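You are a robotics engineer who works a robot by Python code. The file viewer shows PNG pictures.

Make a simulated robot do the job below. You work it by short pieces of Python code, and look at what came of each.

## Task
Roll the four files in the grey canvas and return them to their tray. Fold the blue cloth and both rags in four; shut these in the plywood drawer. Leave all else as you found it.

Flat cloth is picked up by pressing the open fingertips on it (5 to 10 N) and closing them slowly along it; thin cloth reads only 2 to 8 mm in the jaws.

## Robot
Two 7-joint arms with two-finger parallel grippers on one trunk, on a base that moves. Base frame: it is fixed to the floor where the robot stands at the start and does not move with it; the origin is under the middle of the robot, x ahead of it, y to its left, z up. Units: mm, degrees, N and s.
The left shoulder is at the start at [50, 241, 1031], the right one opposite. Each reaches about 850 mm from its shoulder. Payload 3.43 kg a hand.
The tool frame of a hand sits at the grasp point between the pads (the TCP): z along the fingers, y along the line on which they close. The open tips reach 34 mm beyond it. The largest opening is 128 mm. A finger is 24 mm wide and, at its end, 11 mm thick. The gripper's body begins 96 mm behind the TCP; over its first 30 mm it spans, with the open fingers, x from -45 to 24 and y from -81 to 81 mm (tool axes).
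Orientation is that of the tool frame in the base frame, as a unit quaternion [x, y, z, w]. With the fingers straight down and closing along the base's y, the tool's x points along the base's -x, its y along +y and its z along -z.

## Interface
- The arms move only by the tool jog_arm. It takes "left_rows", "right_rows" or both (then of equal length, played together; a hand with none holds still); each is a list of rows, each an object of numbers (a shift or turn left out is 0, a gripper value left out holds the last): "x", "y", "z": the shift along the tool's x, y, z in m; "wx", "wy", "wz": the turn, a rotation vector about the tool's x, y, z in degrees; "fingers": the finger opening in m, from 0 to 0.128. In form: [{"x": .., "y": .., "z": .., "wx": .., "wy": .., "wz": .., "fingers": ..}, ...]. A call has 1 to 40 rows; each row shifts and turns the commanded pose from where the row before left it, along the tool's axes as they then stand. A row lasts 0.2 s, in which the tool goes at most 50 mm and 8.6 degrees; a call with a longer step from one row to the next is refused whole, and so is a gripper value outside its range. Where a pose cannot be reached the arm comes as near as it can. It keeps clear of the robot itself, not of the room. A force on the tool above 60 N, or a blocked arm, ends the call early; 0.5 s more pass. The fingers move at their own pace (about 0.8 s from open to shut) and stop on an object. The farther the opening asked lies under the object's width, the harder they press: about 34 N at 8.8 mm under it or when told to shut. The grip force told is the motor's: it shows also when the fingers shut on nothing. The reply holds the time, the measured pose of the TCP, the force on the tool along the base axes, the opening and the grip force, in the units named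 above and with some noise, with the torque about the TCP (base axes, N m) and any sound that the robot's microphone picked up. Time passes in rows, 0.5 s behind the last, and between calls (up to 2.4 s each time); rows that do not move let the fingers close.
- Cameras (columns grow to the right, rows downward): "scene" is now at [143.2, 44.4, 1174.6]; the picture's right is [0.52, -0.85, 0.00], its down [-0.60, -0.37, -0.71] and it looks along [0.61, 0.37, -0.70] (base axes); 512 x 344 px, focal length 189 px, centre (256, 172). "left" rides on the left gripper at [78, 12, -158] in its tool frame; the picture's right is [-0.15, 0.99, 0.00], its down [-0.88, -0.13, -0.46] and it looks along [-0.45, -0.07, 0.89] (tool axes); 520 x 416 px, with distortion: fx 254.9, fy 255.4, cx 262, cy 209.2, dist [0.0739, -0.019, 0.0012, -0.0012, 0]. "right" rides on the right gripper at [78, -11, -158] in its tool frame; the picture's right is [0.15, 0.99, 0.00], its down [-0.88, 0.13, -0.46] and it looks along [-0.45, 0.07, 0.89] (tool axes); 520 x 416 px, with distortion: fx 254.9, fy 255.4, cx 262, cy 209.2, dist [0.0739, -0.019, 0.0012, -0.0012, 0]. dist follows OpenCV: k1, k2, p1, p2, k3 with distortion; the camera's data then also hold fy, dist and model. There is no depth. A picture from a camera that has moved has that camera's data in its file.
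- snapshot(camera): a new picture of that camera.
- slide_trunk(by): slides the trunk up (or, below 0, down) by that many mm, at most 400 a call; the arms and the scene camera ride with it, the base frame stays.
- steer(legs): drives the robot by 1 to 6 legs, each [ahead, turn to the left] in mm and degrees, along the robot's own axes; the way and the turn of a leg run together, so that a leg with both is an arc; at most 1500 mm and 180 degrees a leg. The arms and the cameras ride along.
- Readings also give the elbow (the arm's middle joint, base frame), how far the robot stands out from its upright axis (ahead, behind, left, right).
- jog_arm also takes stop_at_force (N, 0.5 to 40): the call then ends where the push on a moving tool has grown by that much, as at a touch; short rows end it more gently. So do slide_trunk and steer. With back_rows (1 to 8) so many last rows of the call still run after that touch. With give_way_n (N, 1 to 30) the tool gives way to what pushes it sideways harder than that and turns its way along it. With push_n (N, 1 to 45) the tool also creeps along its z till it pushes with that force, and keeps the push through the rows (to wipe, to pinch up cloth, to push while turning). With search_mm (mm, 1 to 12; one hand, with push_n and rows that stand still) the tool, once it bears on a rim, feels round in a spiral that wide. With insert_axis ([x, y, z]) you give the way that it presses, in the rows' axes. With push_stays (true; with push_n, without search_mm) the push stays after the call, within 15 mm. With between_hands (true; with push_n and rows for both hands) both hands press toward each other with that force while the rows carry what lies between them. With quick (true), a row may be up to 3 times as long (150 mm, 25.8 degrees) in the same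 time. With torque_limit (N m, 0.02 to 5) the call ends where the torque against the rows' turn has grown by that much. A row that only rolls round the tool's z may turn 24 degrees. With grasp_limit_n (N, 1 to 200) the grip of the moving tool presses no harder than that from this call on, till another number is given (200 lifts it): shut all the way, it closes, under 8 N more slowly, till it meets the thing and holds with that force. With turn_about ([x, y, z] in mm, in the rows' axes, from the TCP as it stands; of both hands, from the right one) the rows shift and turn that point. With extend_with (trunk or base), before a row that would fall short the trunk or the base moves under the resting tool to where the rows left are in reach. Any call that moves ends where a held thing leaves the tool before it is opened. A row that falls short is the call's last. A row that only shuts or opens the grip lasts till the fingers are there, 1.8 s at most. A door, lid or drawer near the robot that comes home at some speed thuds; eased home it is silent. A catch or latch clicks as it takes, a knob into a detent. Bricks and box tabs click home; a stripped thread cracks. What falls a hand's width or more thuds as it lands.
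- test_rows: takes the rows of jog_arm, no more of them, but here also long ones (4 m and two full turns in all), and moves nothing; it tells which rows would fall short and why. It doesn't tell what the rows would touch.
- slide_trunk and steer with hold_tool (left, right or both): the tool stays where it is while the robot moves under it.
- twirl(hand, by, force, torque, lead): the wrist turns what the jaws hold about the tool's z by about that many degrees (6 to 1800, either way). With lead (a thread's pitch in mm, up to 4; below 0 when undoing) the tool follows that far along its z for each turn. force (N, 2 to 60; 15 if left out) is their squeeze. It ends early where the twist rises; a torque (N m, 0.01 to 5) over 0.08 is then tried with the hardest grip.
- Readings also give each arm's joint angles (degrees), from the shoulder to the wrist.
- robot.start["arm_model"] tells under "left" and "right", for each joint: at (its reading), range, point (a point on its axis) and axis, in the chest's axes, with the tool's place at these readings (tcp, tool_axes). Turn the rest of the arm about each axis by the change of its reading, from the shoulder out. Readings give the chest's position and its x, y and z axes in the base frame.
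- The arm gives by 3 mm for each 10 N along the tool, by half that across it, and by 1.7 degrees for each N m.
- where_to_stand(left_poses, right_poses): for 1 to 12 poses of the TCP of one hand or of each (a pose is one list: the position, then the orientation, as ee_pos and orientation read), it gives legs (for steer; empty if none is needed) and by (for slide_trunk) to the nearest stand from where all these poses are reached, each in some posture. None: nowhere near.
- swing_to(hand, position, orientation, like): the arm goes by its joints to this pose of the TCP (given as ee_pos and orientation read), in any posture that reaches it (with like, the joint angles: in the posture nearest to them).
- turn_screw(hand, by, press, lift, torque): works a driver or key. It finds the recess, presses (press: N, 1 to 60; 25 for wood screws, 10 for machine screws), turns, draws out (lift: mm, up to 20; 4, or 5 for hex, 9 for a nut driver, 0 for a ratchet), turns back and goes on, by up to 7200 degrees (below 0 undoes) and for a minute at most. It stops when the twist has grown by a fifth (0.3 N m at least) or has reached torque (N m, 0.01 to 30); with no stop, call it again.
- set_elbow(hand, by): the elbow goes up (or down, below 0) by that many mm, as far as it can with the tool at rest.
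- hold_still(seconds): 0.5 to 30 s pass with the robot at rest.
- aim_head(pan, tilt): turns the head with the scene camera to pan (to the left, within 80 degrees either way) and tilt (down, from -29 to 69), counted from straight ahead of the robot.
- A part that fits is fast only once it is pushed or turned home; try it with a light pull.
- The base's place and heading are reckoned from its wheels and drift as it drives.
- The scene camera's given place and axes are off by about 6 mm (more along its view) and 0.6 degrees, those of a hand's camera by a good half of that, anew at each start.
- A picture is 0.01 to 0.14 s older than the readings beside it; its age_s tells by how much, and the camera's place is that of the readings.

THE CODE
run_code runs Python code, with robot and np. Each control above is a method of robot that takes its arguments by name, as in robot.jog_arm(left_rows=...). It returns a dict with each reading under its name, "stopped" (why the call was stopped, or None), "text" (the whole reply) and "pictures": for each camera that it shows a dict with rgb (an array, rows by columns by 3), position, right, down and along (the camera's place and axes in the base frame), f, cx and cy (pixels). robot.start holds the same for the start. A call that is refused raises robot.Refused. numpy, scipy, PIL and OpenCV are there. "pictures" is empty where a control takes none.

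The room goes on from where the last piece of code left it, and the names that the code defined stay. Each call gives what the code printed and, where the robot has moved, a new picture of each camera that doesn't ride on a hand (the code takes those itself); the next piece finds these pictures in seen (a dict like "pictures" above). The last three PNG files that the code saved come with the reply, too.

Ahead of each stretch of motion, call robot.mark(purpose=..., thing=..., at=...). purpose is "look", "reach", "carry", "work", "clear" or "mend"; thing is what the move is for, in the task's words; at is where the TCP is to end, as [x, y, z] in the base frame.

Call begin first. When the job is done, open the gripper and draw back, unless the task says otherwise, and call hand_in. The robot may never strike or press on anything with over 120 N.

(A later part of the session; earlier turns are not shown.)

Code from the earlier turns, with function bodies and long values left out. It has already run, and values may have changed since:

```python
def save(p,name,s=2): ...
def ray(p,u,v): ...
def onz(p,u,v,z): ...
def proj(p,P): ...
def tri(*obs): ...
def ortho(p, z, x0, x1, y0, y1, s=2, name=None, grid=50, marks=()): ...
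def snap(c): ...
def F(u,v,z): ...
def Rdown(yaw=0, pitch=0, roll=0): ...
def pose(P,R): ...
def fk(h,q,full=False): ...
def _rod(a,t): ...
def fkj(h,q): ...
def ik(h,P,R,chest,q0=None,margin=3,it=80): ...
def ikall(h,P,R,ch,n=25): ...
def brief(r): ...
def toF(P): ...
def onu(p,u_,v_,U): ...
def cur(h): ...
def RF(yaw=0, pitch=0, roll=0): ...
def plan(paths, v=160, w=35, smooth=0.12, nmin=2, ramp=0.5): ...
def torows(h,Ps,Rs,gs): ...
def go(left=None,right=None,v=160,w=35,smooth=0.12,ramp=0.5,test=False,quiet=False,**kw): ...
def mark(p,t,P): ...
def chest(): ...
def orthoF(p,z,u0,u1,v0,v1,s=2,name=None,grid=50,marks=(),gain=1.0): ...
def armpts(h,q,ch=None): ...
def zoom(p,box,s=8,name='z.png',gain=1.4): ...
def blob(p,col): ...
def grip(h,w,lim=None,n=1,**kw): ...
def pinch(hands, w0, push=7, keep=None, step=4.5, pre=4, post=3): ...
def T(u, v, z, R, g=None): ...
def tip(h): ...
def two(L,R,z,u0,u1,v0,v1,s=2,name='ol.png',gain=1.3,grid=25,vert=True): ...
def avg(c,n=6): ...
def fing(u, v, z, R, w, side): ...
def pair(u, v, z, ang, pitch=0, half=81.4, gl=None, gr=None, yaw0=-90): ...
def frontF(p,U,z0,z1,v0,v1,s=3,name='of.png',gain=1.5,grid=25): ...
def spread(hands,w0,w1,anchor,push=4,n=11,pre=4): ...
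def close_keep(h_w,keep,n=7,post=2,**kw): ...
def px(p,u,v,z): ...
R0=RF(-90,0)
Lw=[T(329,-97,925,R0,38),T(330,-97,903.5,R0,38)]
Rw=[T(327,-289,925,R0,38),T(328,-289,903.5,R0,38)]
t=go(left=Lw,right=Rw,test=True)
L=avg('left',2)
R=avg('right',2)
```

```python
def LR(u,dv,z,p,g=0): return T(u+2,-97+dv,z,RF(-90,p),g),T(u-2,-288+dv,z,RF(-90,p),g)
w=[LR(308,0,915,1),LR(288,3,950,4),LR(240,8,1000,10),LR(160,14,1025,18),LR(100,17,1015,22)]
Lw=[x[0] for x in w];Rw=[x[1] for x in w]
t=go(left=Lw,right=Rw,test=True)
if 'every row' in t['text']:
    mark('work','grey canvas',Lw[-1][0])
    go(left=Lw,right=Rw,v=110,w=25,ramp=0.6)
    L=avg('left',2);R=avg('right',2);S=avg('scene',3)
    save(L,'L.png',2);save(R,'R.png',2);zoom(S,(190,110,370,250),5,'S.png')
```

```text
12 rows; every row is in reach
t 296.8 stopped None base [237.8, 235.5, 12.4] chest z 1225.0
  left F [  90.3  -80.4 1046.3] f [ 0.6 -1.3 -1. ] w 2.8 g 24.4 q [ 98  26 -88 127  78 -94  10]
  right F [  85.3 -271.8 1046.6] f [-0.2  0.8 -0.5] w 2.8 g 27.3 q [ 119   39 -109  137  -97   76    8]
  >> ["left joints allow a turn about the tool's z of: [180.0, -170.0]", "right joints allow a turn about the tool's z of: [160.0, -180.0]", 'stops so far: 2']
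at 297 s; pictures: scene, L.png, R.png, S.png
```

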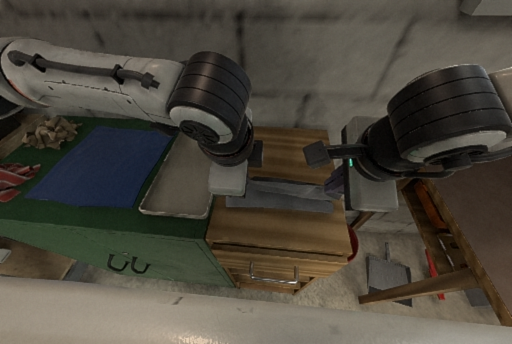

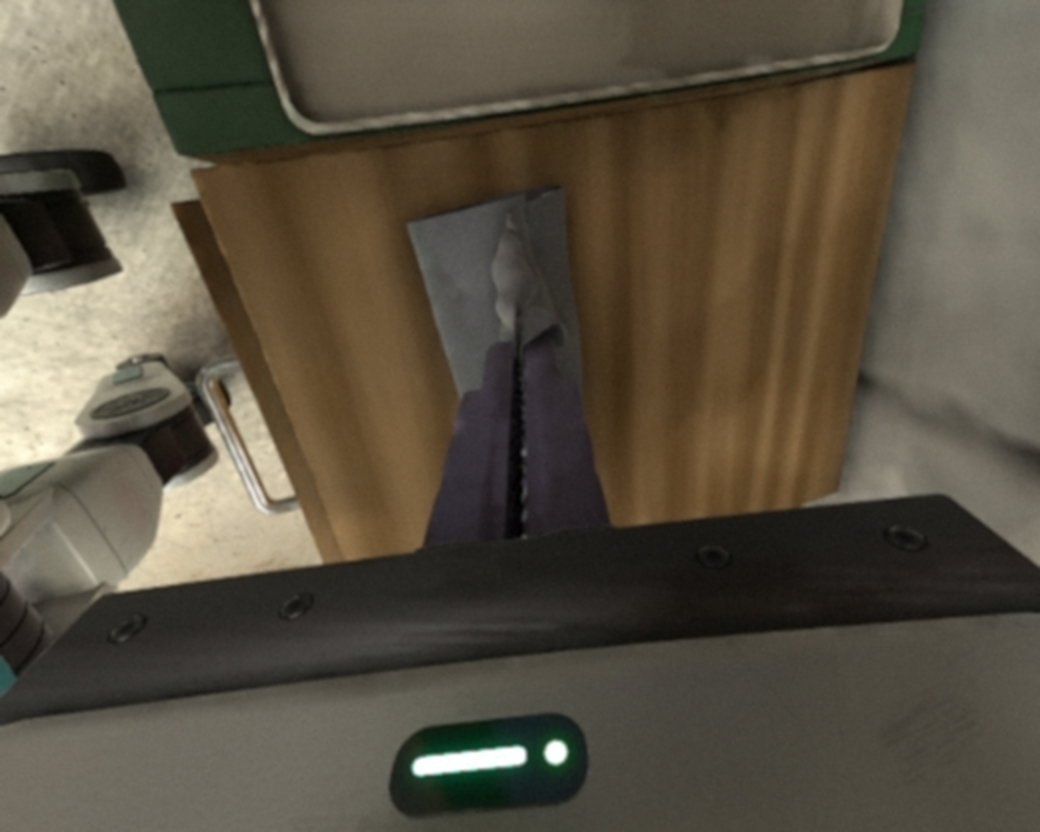

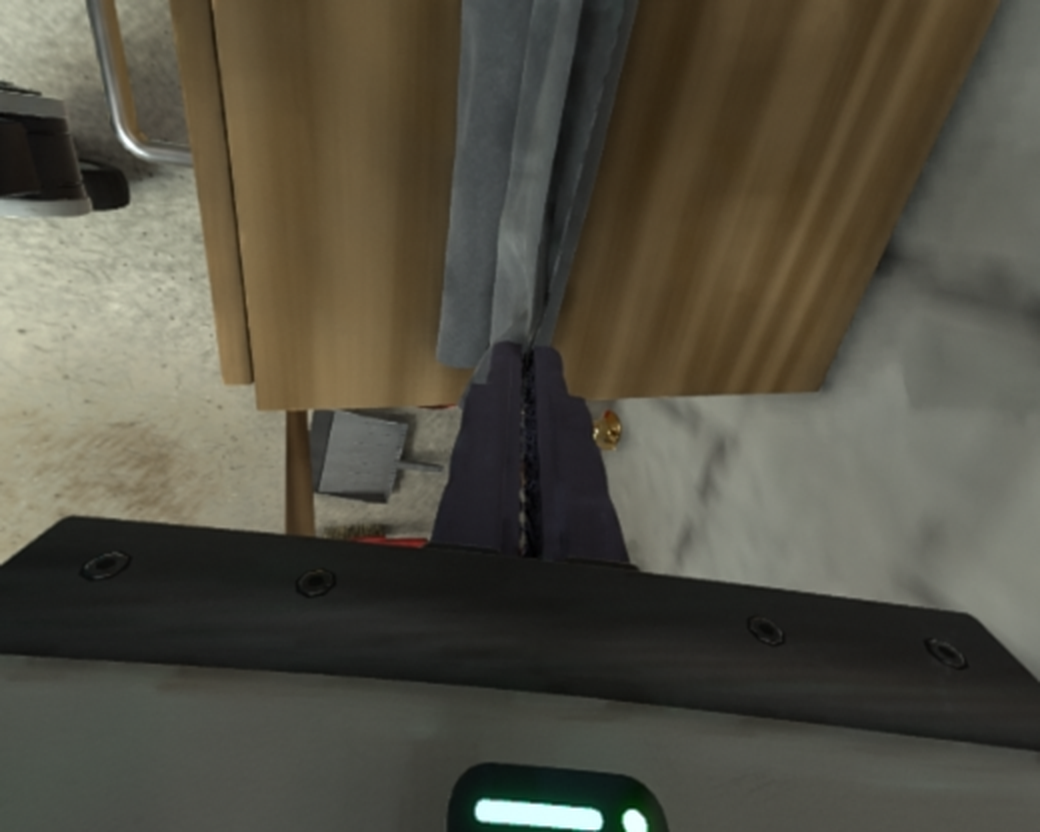

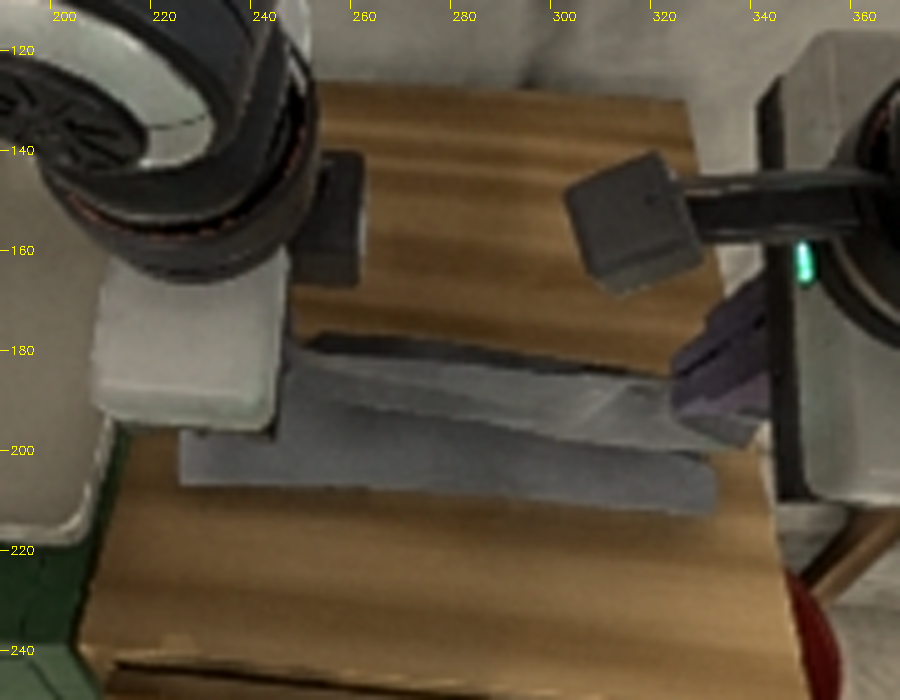

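```python
w=[LR(65,17,998,18),LR(36,17,965,13),LR(22,17,935,10)]
Lw=[x[0] for x in w];Rw=[x[1] for x in w]
t=go(left=Lw,right=Rw,test=True)
if 'every row' in t['text']:
    mark('work','grey canvas',Lw[-1][0])
    go(left=Lw,right=Rw,v=80,w=25,ramp=0.5)
    L=avg('left',3);R=avg('right',3);S=avg('scene',3)
    save(L,'L.png',2);save(R,'R.png',2);two(L,R,905,-20,250,-360,20,s=2,name='ol.png',vert=False)
```

```text
6 rows; every row is in reach
t 299.4 stopped None base [237.8, 235.5, 12.4] chest z 1224.6
  left F [ 18.2 -79.1 967.9] f [-0.3 -0.7  0.7] w 2.8 g 24.0 q [ 88  25 -94 133  76 -91  17]
  right F [  13.8 -271.1  967.4] f [-0.7  0.8  0.2] w 2.8 g 27.1 q [ 109   36 -114  141 -101   72   16]
  >> ["left joints allow a turn about the tool's z of: [190.0, -160.0]", "right joints allow a turn about the tool's z of: [160.0, -190.0]", 'stops so far: 2']
at 299 s; pictures: scene, L.png, R.png, ol.png
```

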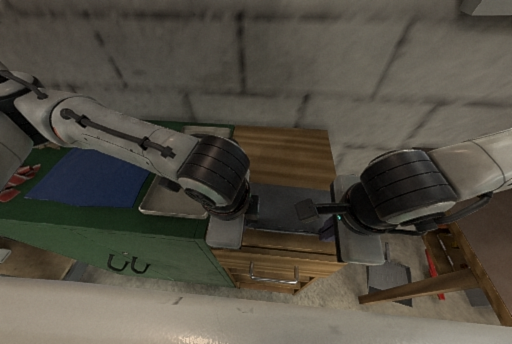

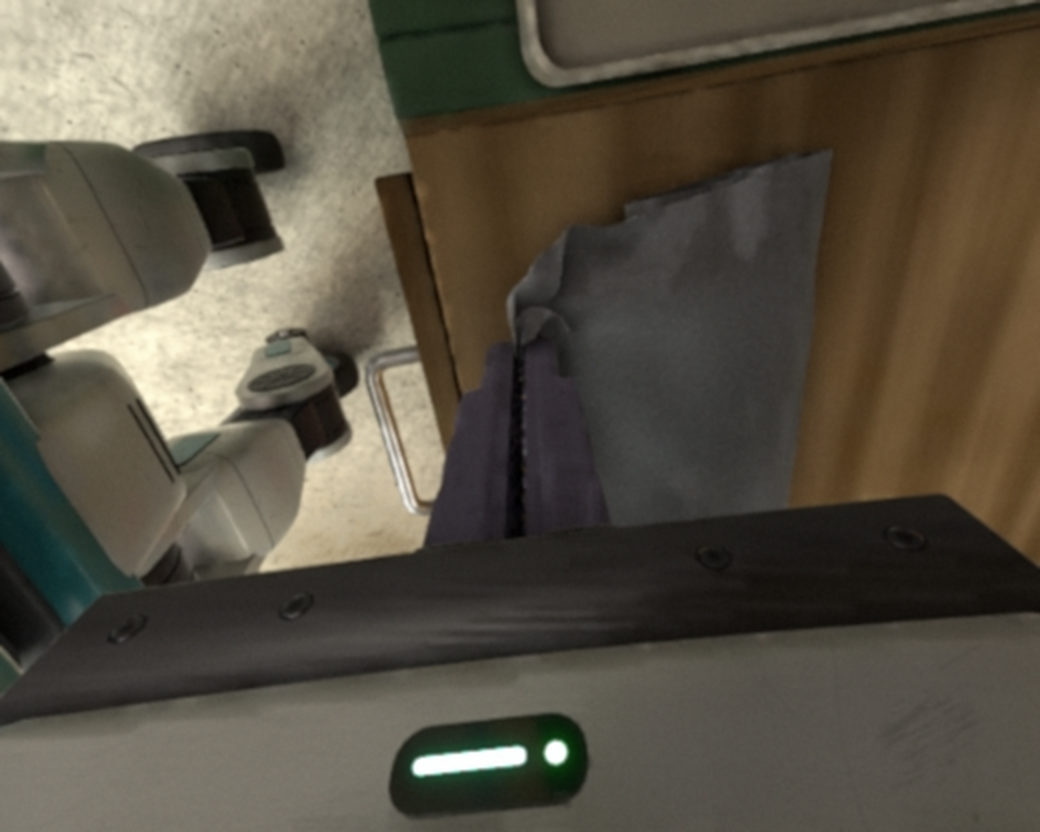

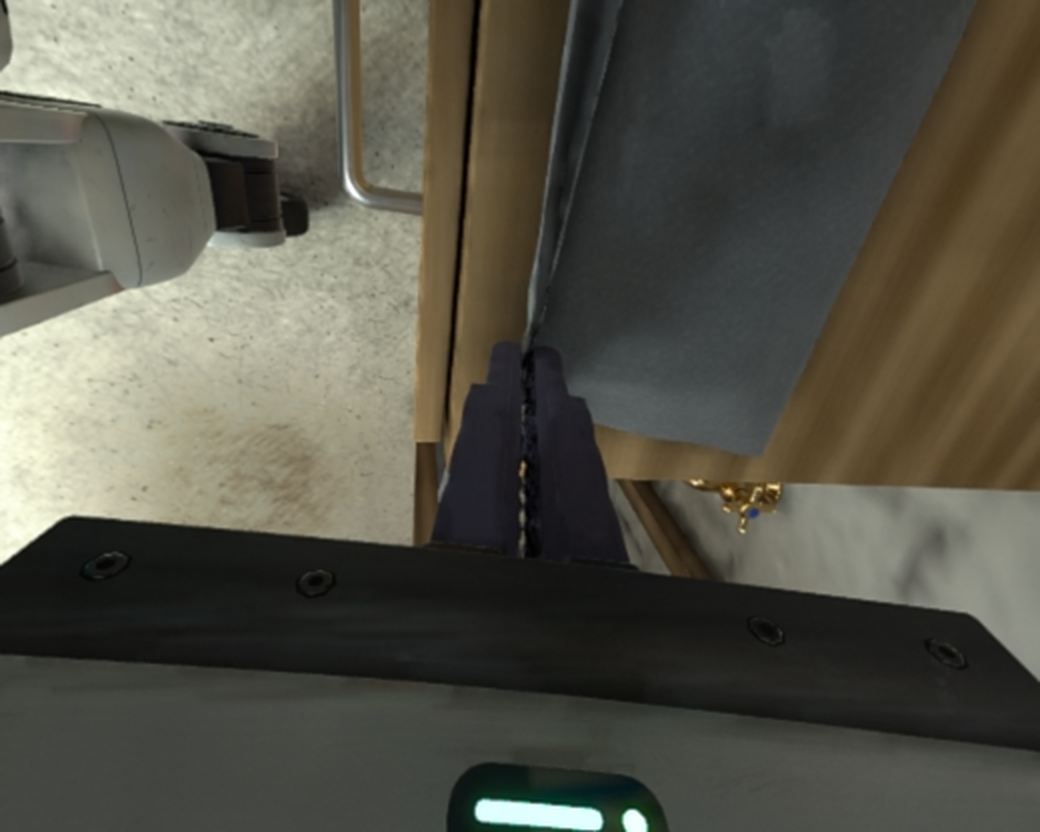

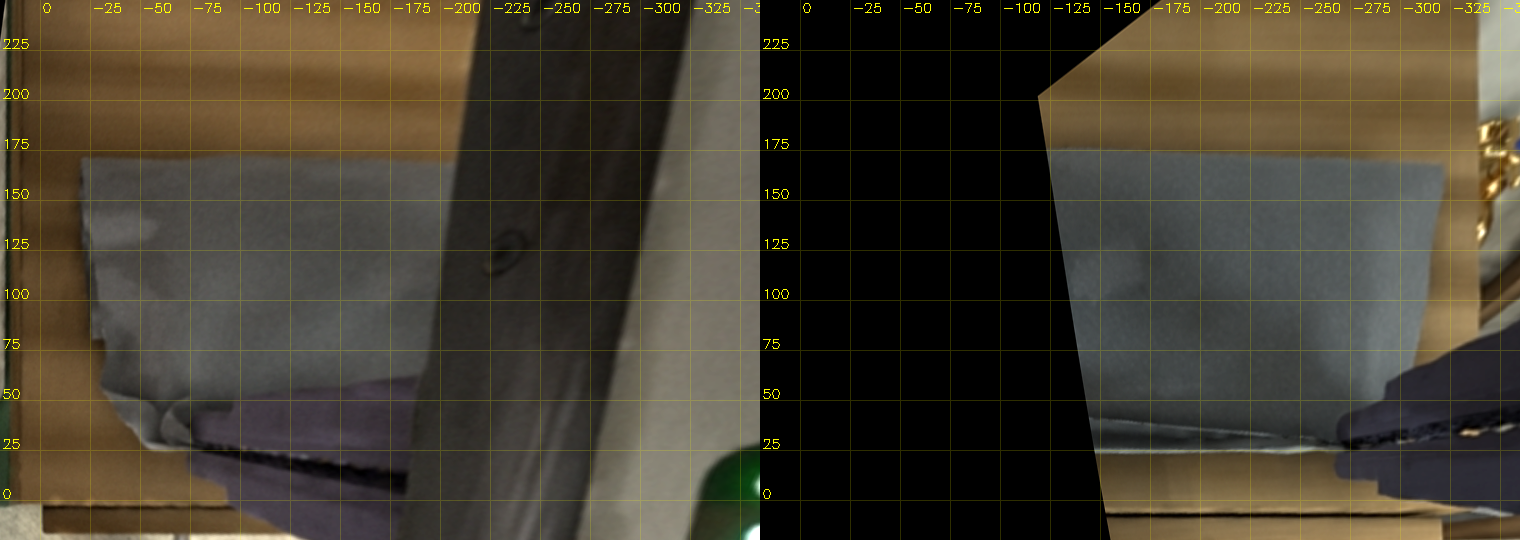

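```python
w=[LR(10,17,924,10),LR(2,17,914,10)]
Lw=[x[0] for x in w];Rw=[x[1] for x in w]
t=go(left=Lw,right=Rw,test=True)
if 'every row' in t['text']:
    mark('work','grey canvas',Lw[-1][0])
    go(left=Lw,right=Rw,v=50,w=25,ramp=0.4)
    L2=avg('left',3);R2=avg('right',3);S=avg('scene',3)
    save(L2,'L.png',2);save(R2,'R.png',2);two(L2,R2,915,-20,250,-360,20,s=2,name='ol.png',vert=False)
```

```text
2 rows; every row is in reach
t 300.7 stopped None base [237.8, 235.4, 12.4] chest z 1224.7
  left F [ -1.2 -80.  948.3] f [0.8 0.7 0.8] w 2.8 g 24.1 q [ 86  24 -97 135  72 -90  21]
  right F [  -5.3 -271.   947.7] f [ 0.5 -0.2  0.8] w 2.8 g 27.4 q [ 106   34 -116  144 -106   73   22]
  >> ["left joints allow a turn about the tool's z of: [200.0, -160.0]", "right joints allow a turn about the tool's z of: [160.0, -200.0]", 'stops so far: 2']
at 301 s; pictures: scene, L.png, R.png, ol.png
```

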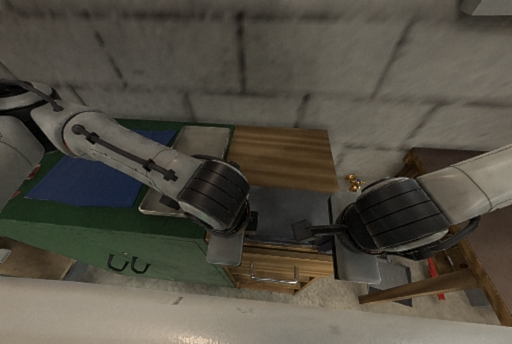

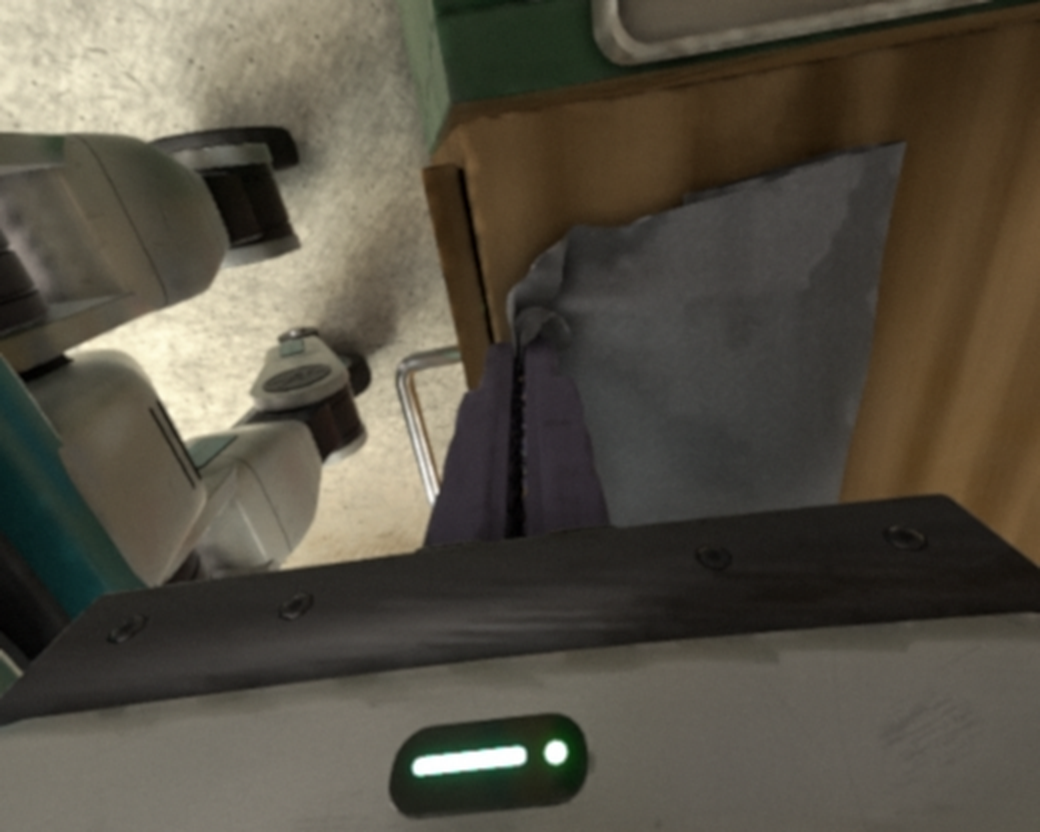

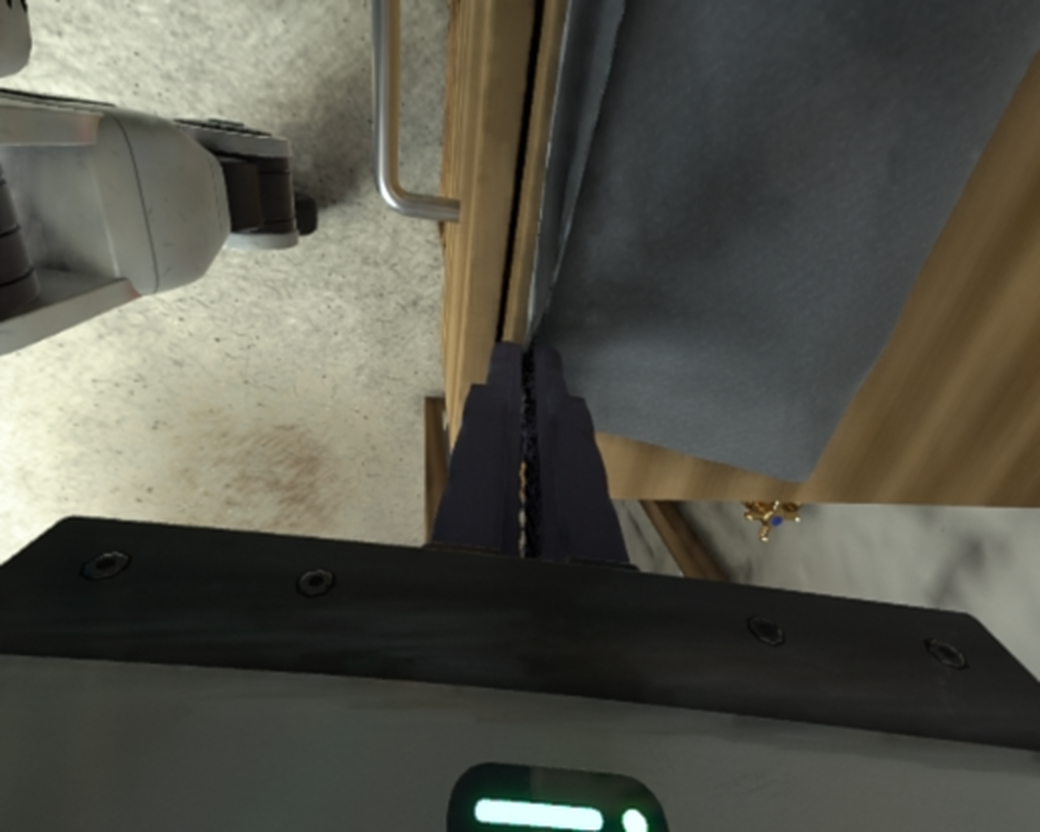

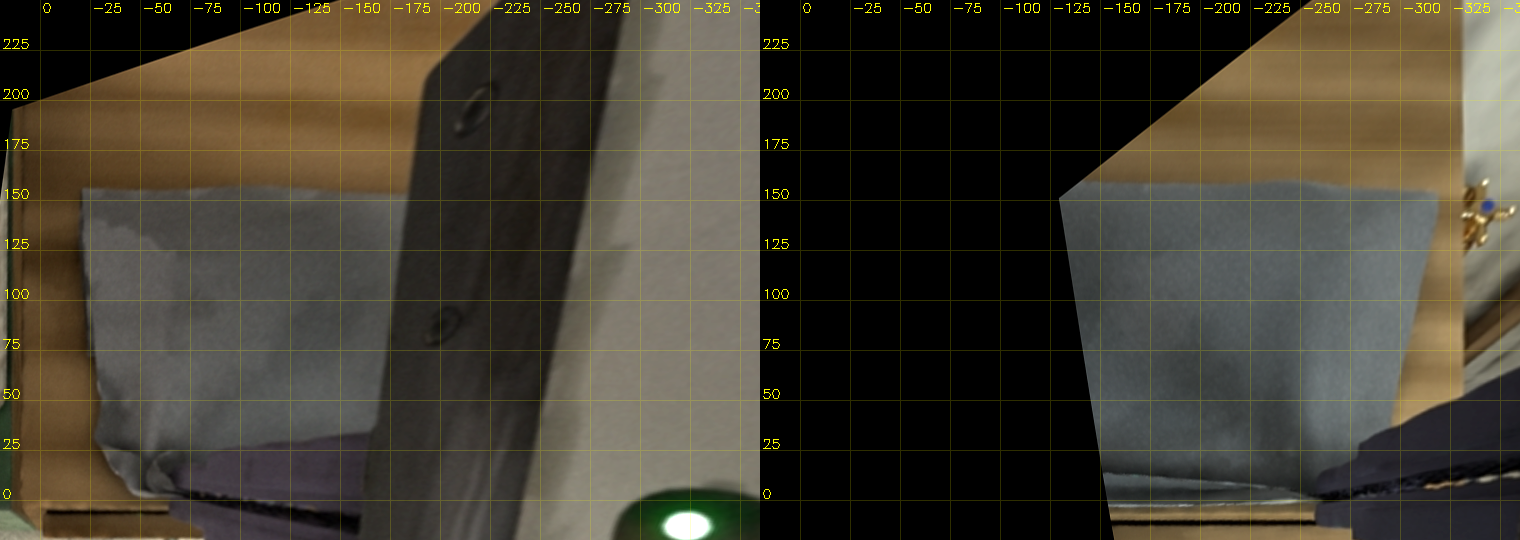

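```python
Lw=[T(-2,-80,935,RF(-90,10),22),T(15,-72,965,RF(-90,8),60),T(80,-45,972,RF(-90,3),92),T(117,-34,950,RF(-90,0),92)]
Rw=[T(-5,-271,935,RF(-90,10),22),T(15,-276,965,RF(-90,8),60),T(80,-285,972,RF(-90,3),92),T(117,-289,950,RF(-90,0),92)]
t=go(left=Lw,right=Rw,test=True)
if 'every row' in t['text']:
    mark('clear','grey canvas',Lw[0][0])
    grip('both',22)
    mark('reach','grey canvas with files',Lw[-1][0])
    go(left=Lw,right=Rw,v=120,w=25,ramp=0.5)
    L=avg('left',3);R=avg('right',3);S=avg('scene',3)
    save(L,'L.png',2);save(R,'R.png',2);two(L,R,910,-20,250,-360,20,s=2,name='ol.png',vert=False)
```

```text
9 rows; every row is in reach
t 301.6 stopped None base [237.8, 235.5, 12.4] chest z 1224.6
  left F [ -1.4 -79.8 948.2] f [0.5 1.2 0.7] w 21.7 g 0.0 q [ 86  24 -97 135  72 -90  21]
  right F [  -5.6 -270.8  947.7] f [ 0.2 -0.4  1.1] w 22.0 g 0.0 q [ 106   34 -116  144 -106   73   22]
  >> ["left joints allow a turn about the tool's z of: [200.0, -160.0]", "right joints allow a turn about the tool's z of: [160.0, -200.0]", 'stops so far: 2']
t 304.0 stopped None base [237.8, 235.5, 12.4] chest z 1224.9
  left F [117.4 -34.7 984.1] f [ 0.  -1.2  1.6] w 92.0 g 0.2 q [ 89  33 -89 110  89 -90 -13]
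  right F [ 116.7 -288.8  983.5] f [-1.8  1.   3.2] w 92.0 g 0.0 q [ 107   38 -112  114  -82   75  -17]
  >> ["left joints allow a turn about the tool's z of: [150.0, -180.0]", "right joints allow a turn about the tool's z of: [190.0, -150.0]", 'stops so far: 2']
at 304 s; pictures: scene, L.png, R.png, ol.png
```

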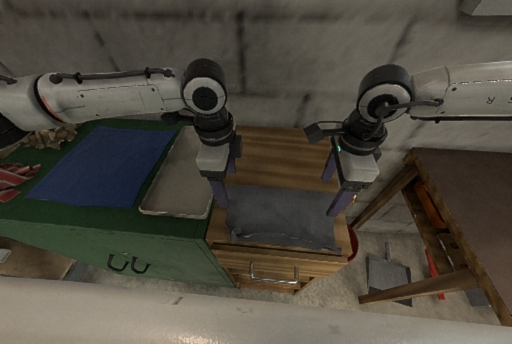

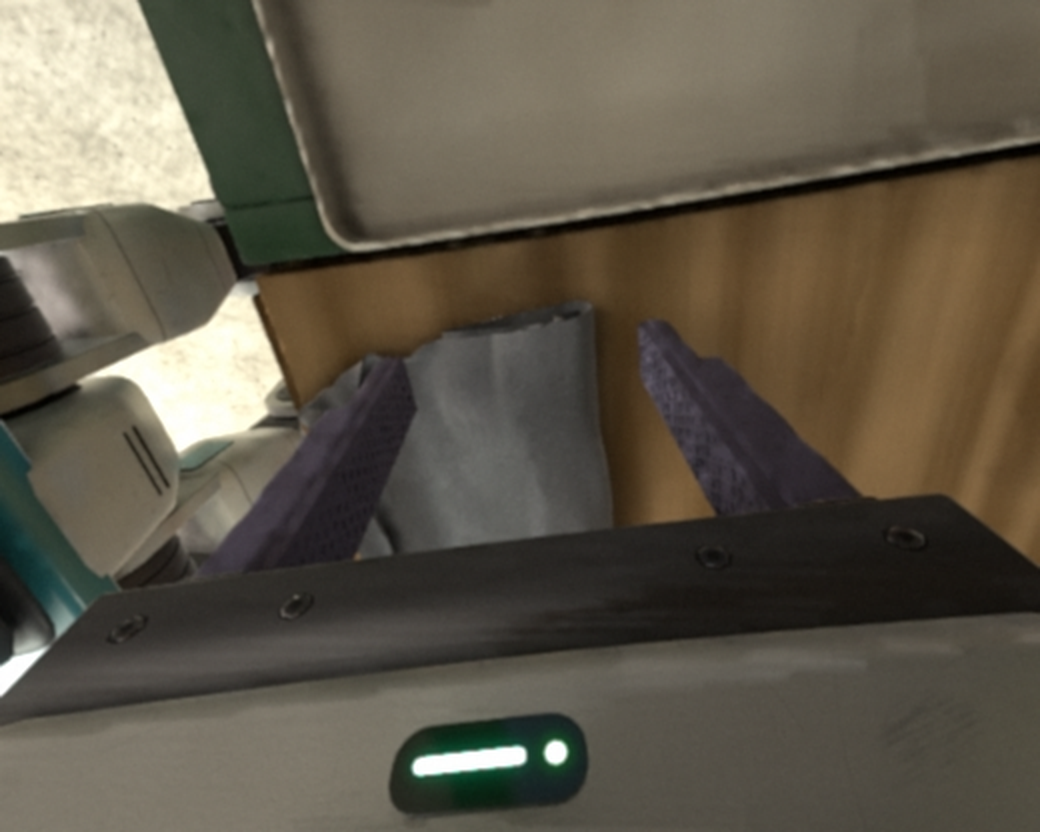

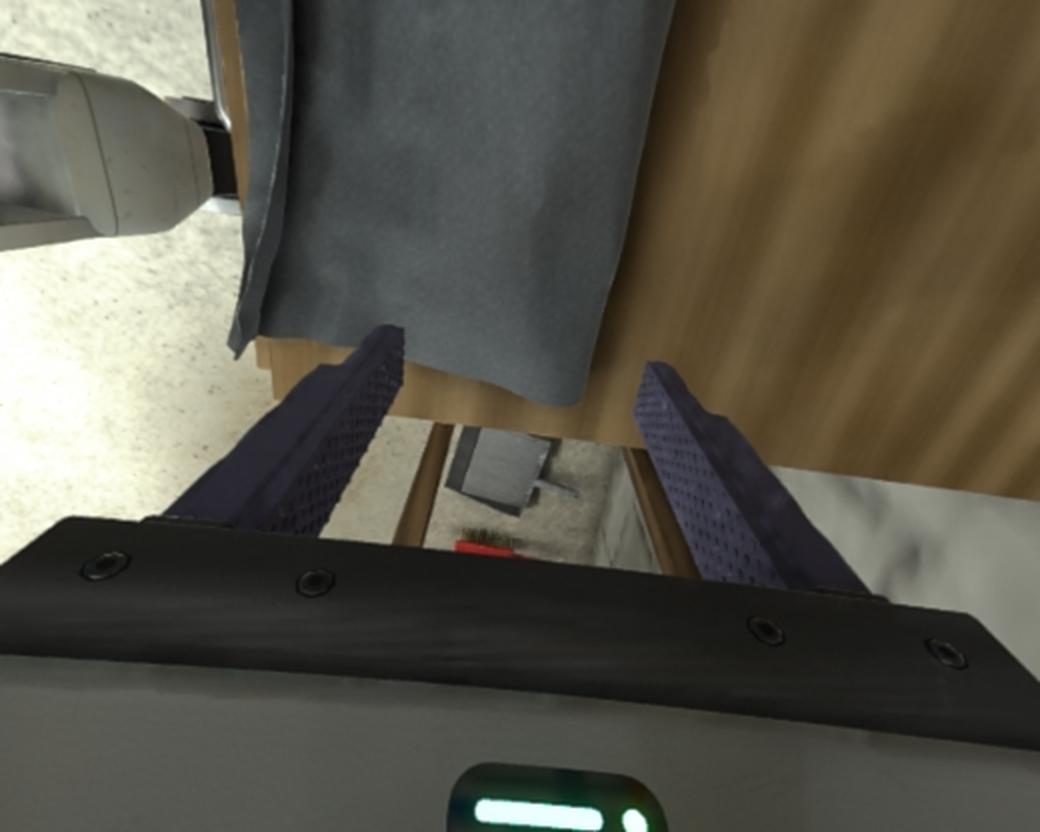

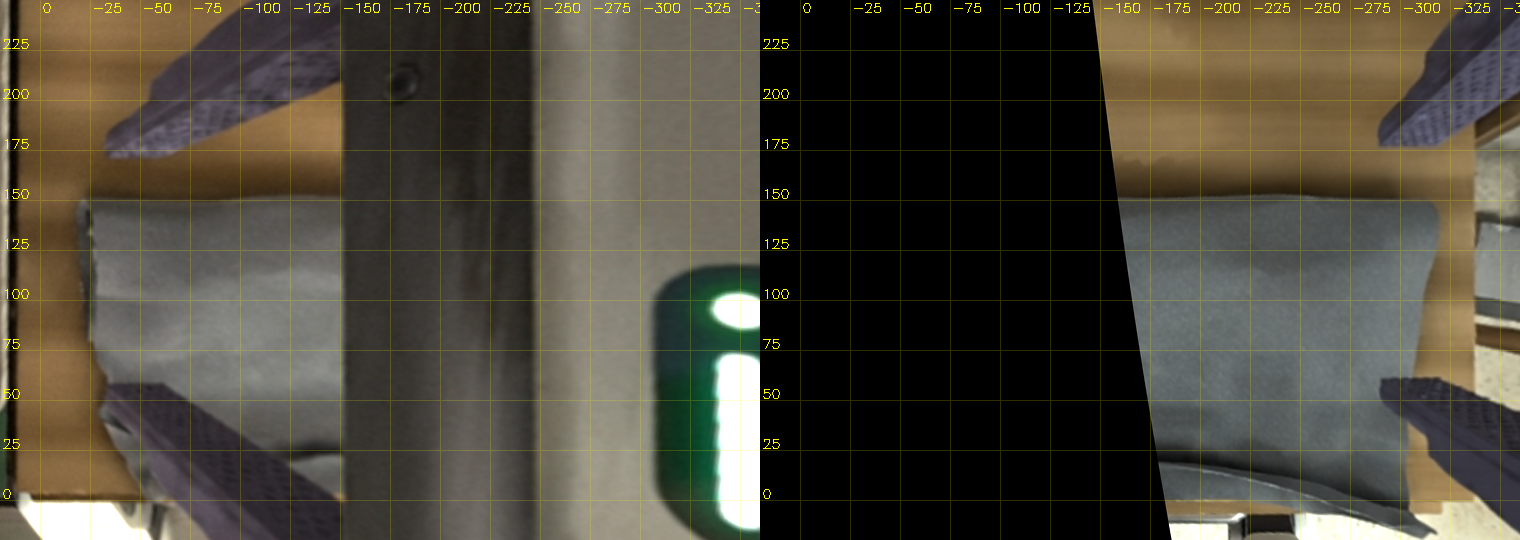

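```python
Lw=[T(114,-35,925,R0,88),T(113,-35,904,R0,88)]
Rw=[T(114,-289,925,R0,88),T(113,-289,904,R0,88)]
mark('reach','grey canvas with files',Lw[-1][0])
go(left=Lw,right=Rw,v=60,w=25,ramp=0.4)
L=avg('left',2);R=avg('right',2)
save(L,'L.png',2);save(R,'R.png',2)
```

```text
t 305.6 stopped None base [237.8, 235.5, 12.4] chest z 1224.9
  left F [111.8 -34.7 937.8] f [-1.7  1.4  1.4] w 87.8 g 0.1 q [ 84  33 -92 111  83 -86 -13]
  right F [ 112.9 -289.2  938.1] f [-0.5  1.2  1.9] w 88.2 g 0.0 q [ 102   37 -114  114  -87   71  -16]
  >> ["left joints allow a turn about the tool's z of: [160.0, -190.0]", "right joints allow a turn about the tool's z of: [190.0, -150.0]", 'stops so far: 2']
at 306 s; pictures: scene, L.png, R.png
```

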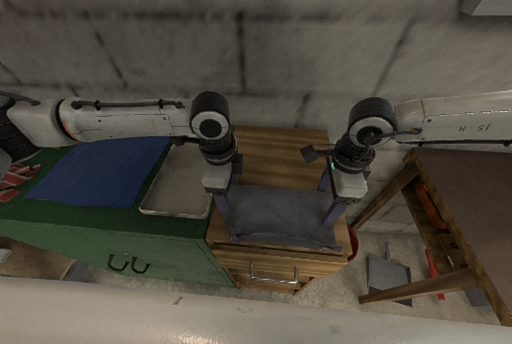

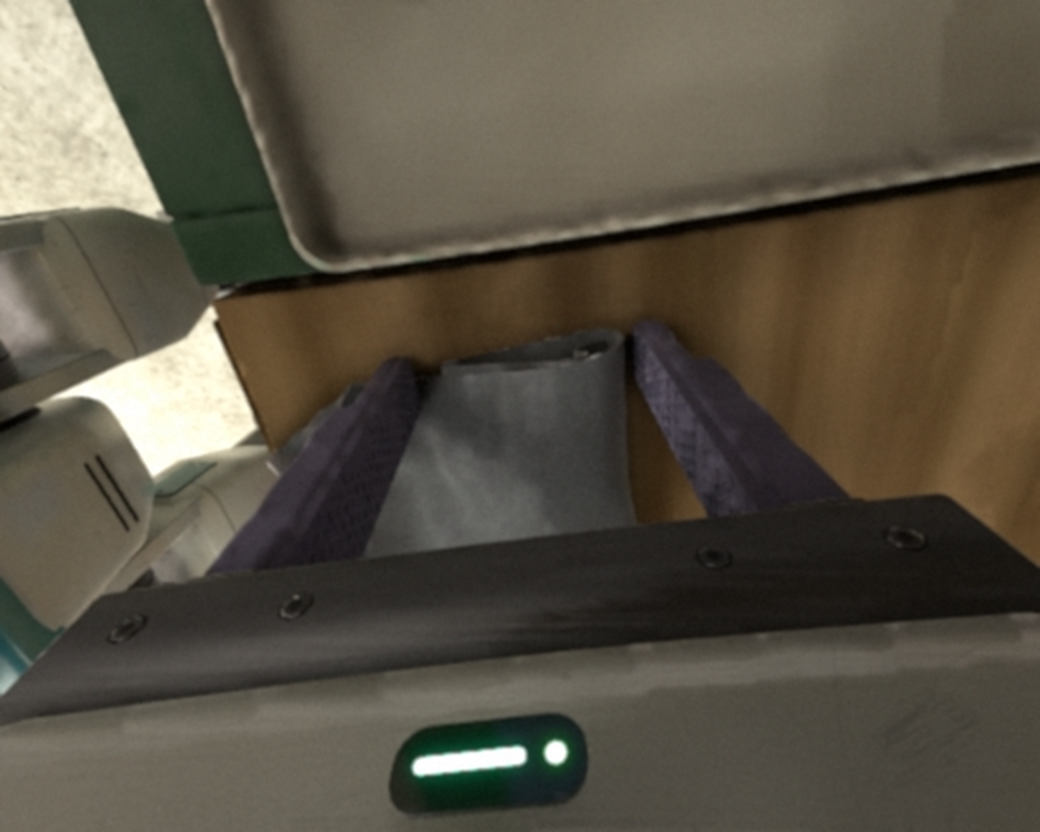

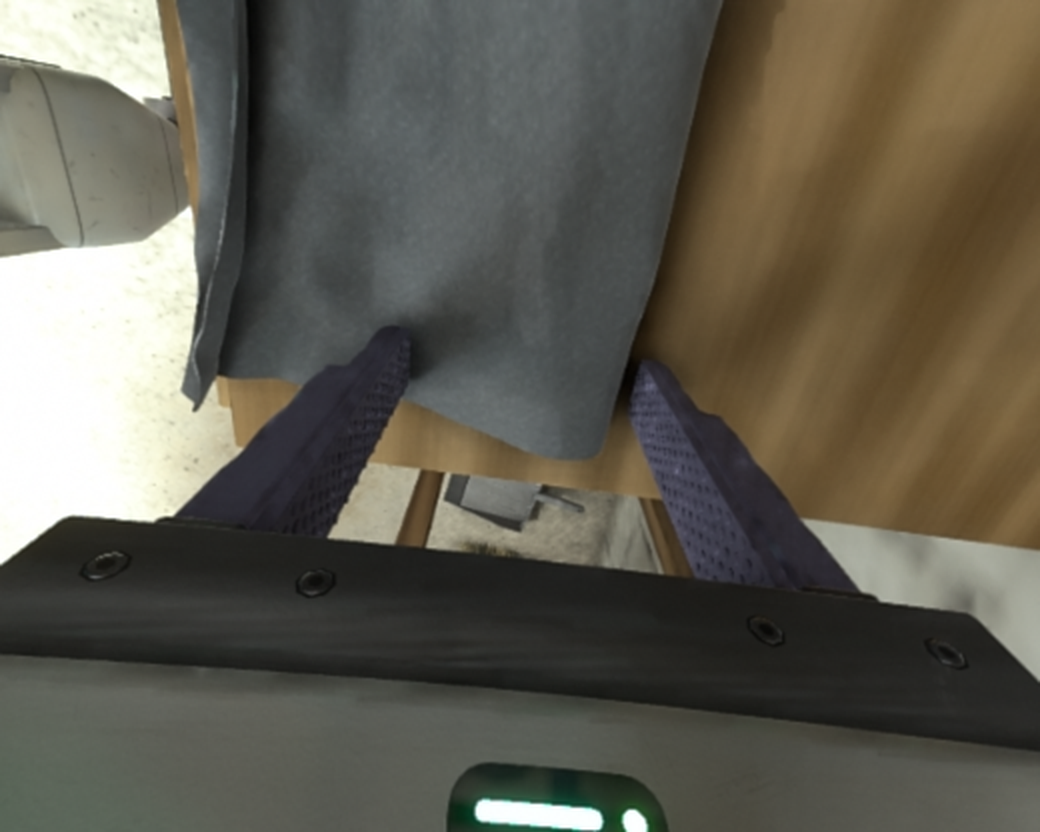

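```python
mark('work','grey canvas with files',F(113,-35,936))
pinch(['left','right'],88,push=5,step=6,pre=2,post=4)
L=avg('left',2);R=avg('right',2);S=avg('scene',3)
save(L,'L.png',2);save(R,'R.png',2);zoom(S,(190,140,370,270),5,'S.png')
print(tip('left'),tip('right'))
```

```text
t 318.1 stopped None base [237.8, 235.5, 12.4] chest z 1224.9
  left F [112.1 -34.9 935.2] f [-2.7  1.3  5.3] w 8.0 g 5.8 q [ 83  33 -92 110  83 -86 -14]
  right F [ 112.9 -289.2  935.8] f [ 0.2 -0.3  5.1] w 7.7 g 9.0 q [ 102   37 -114  114  -88   71  -15]
  >> ["left joints allow a turn about the tool's z of: [160.0, -190.0]", "right joints allow a turn about the tool's z of: [190.0, -150.0]", 'stops so far: 2']
[112.  -34.9 901.2] [ 112.9 -289.2  901.8]
at 319 s; pictures: scene, L.png, R.png, S.png
```

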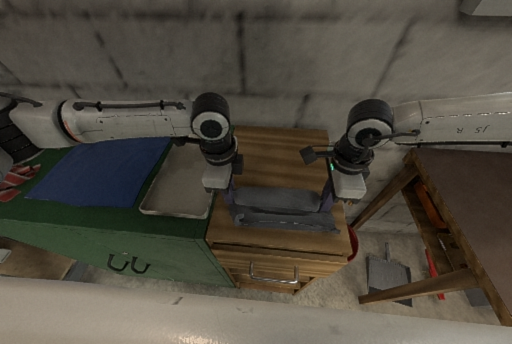

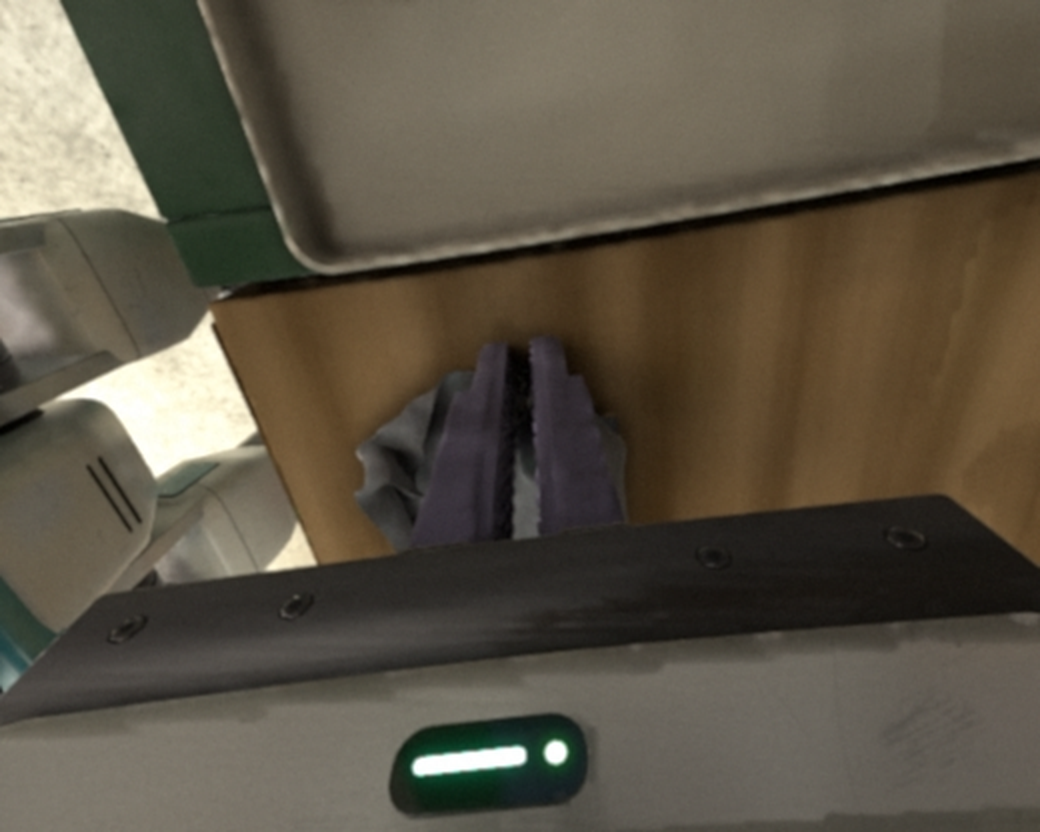

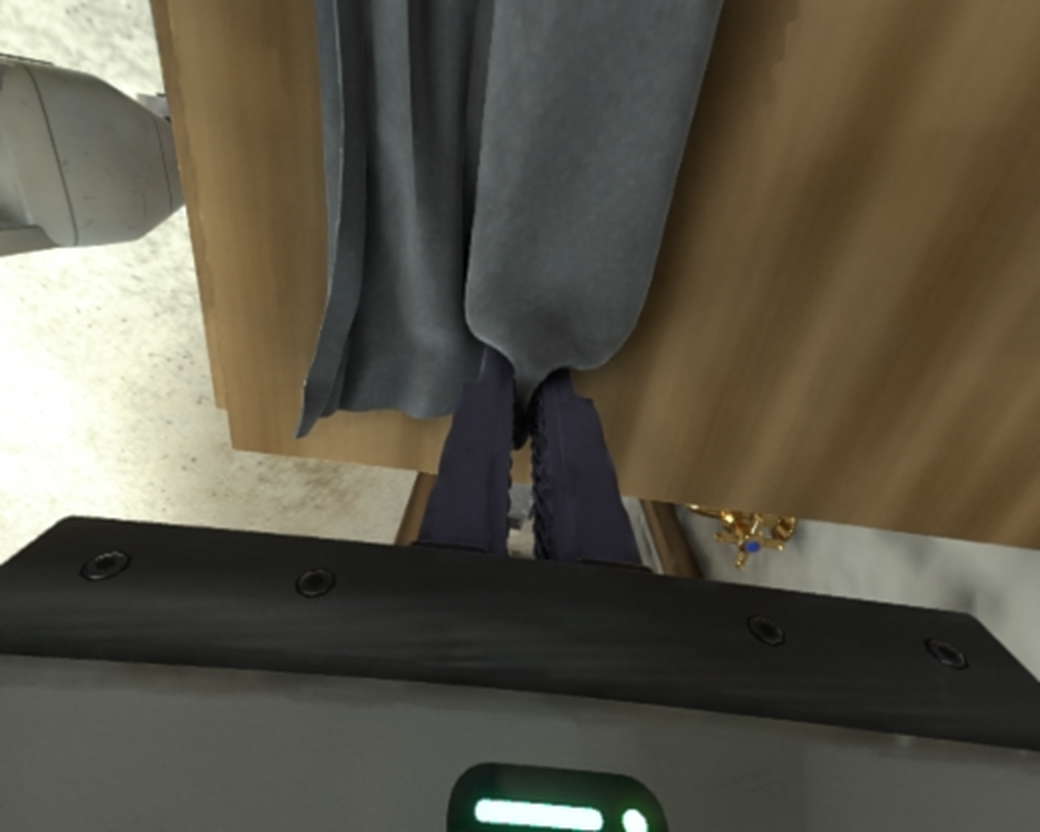

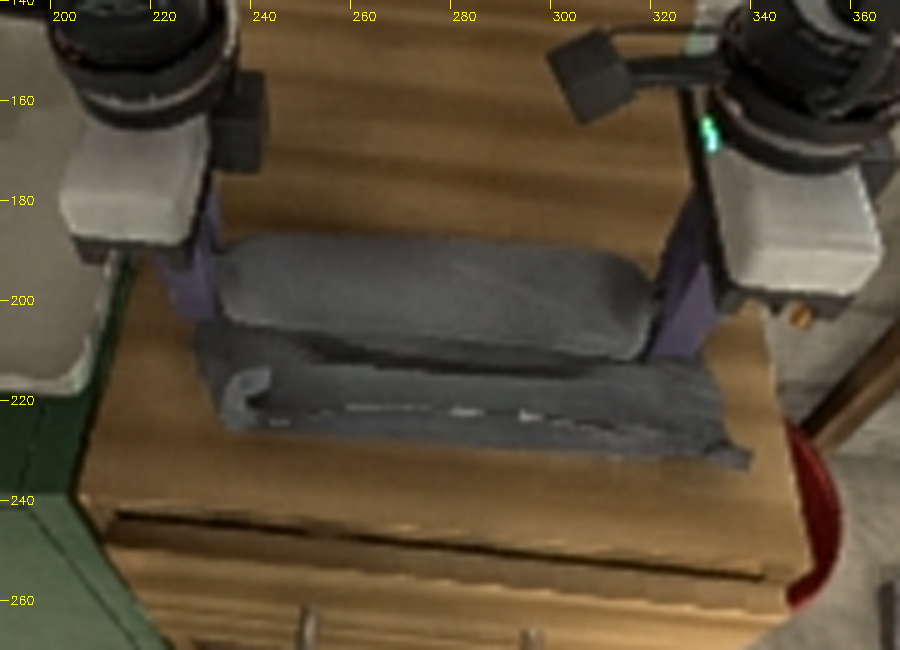

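```python
mark('carry','grey canvas with files',F(113,-37,969))
r=robot.jog_arm(left_rows=[{'z':-0.0015,'fingers':0.}]+[{'x':0.,'fingers':0.}],right_rows=[{'z':-0.0015,'fingers':0.}]+[{'x':0.,'fingers':0.}]); brief(r)
L=avg('left',2);R=avg('right',2)
save(L,'L.png',2);save(R,'R.png',2)
```

```text
t 319.2 stopped None base [237.8, 235.4, 12.4] chest z 1224.7
  left F [112.5 -34.7 935.5] f [-1.7  0.7  0.5] w 8.0 g 5.7 q [ 83  33 -92 110  83 -86 -14]
  right F [ 112.8 -289.1  936.1] f [-2.4  0.5  5.2] w 7.7 g 9.1 q [ 102   37 -114  114  -88   71  -15]
  >> ["left joints allow a turn about the tool's z of: [160.0, -190.0]", "right joints allow a turn about the tool's z of: [190.0, -150.0]", 'stops so far: 2']
at 319 s; pictures: scene, L.png, R.png
```

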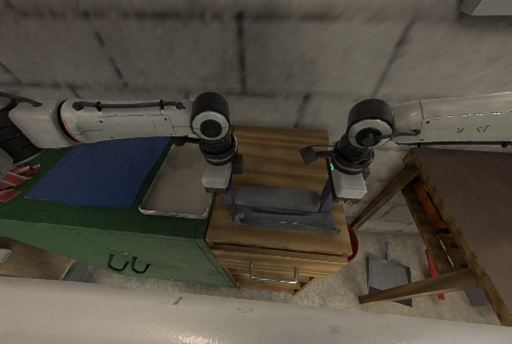

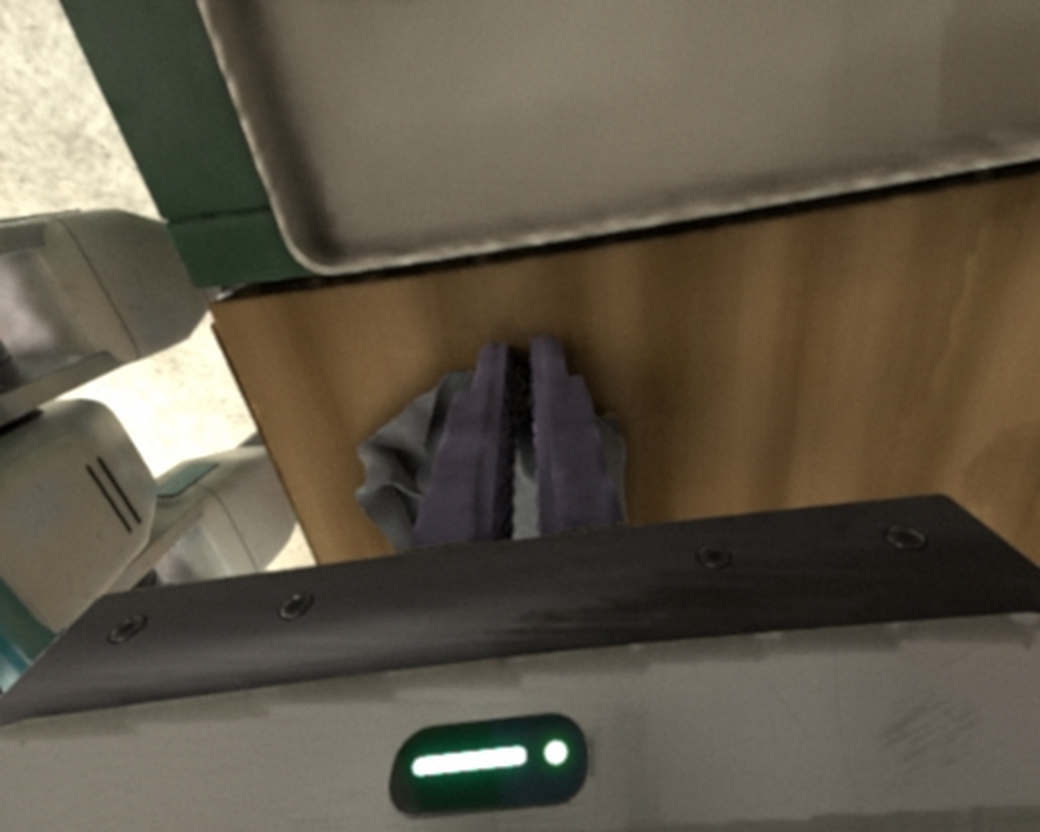

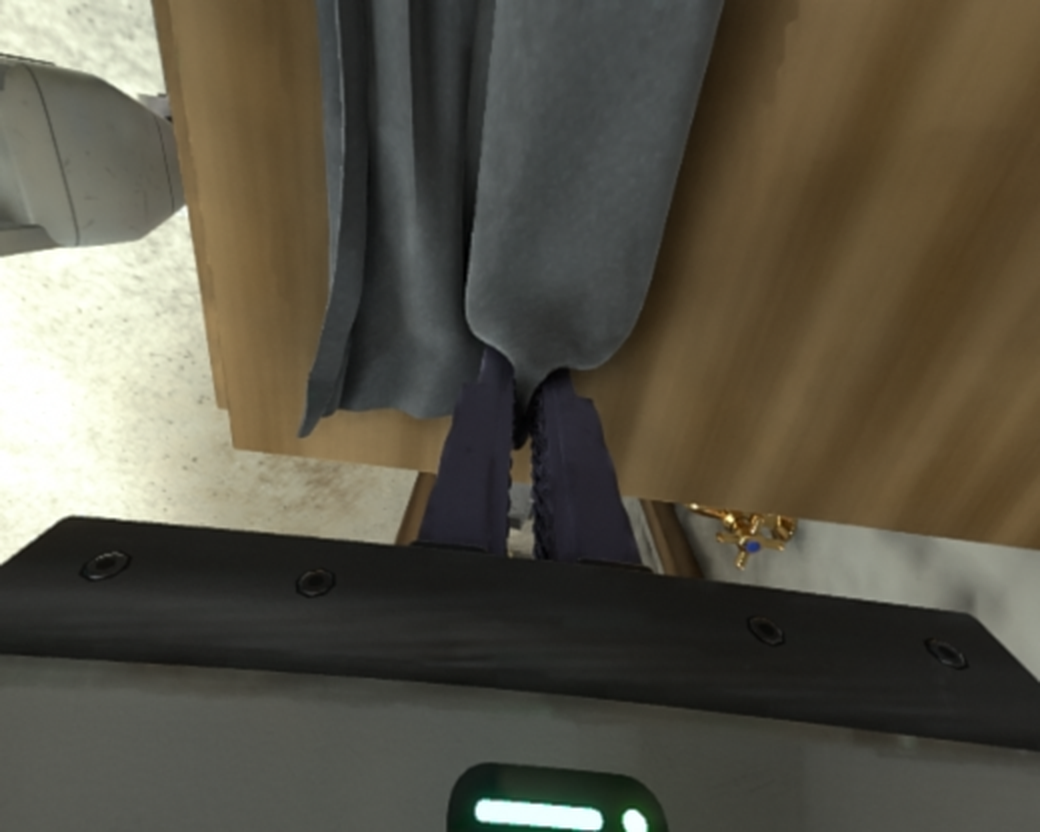

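```python
mark('work','grey canvas with files',F(113,-35,936))
r=robot.jog_arm(left_rows=[{'fingers':0.}],right_rows=[{'fingers':0.}],grasp_limit_n=30); brief(r)
L=avg('left',2);R=avg('right',2)
save(L,'L.png',2);save(R,'R.png',2)
```

```text
t 320.2 stopped None base [237.8, 235.5, 12.4] chest z 1224.9
  left F [112.2 -34.9 935.4] f [-1.8  1.5  1.9] w 6.3 g 21.0 q [ 83  33 -92 110  83 -86 -14]
  right F [ 113.3 -289.   936.5] f [-3.6  1.1  2.4] w 6.6 g 31.2 q [ 102   37 -114  114  -88   71  -16]
  >> ["left joints allow a turn about the tool's z of: [160.0, -190.0]", "right joints allow a turn about the tool's z of: [190.0, -150.0]", 'stops so far: 2']
at 320 s; pictures: scene, L.png, R.png
```

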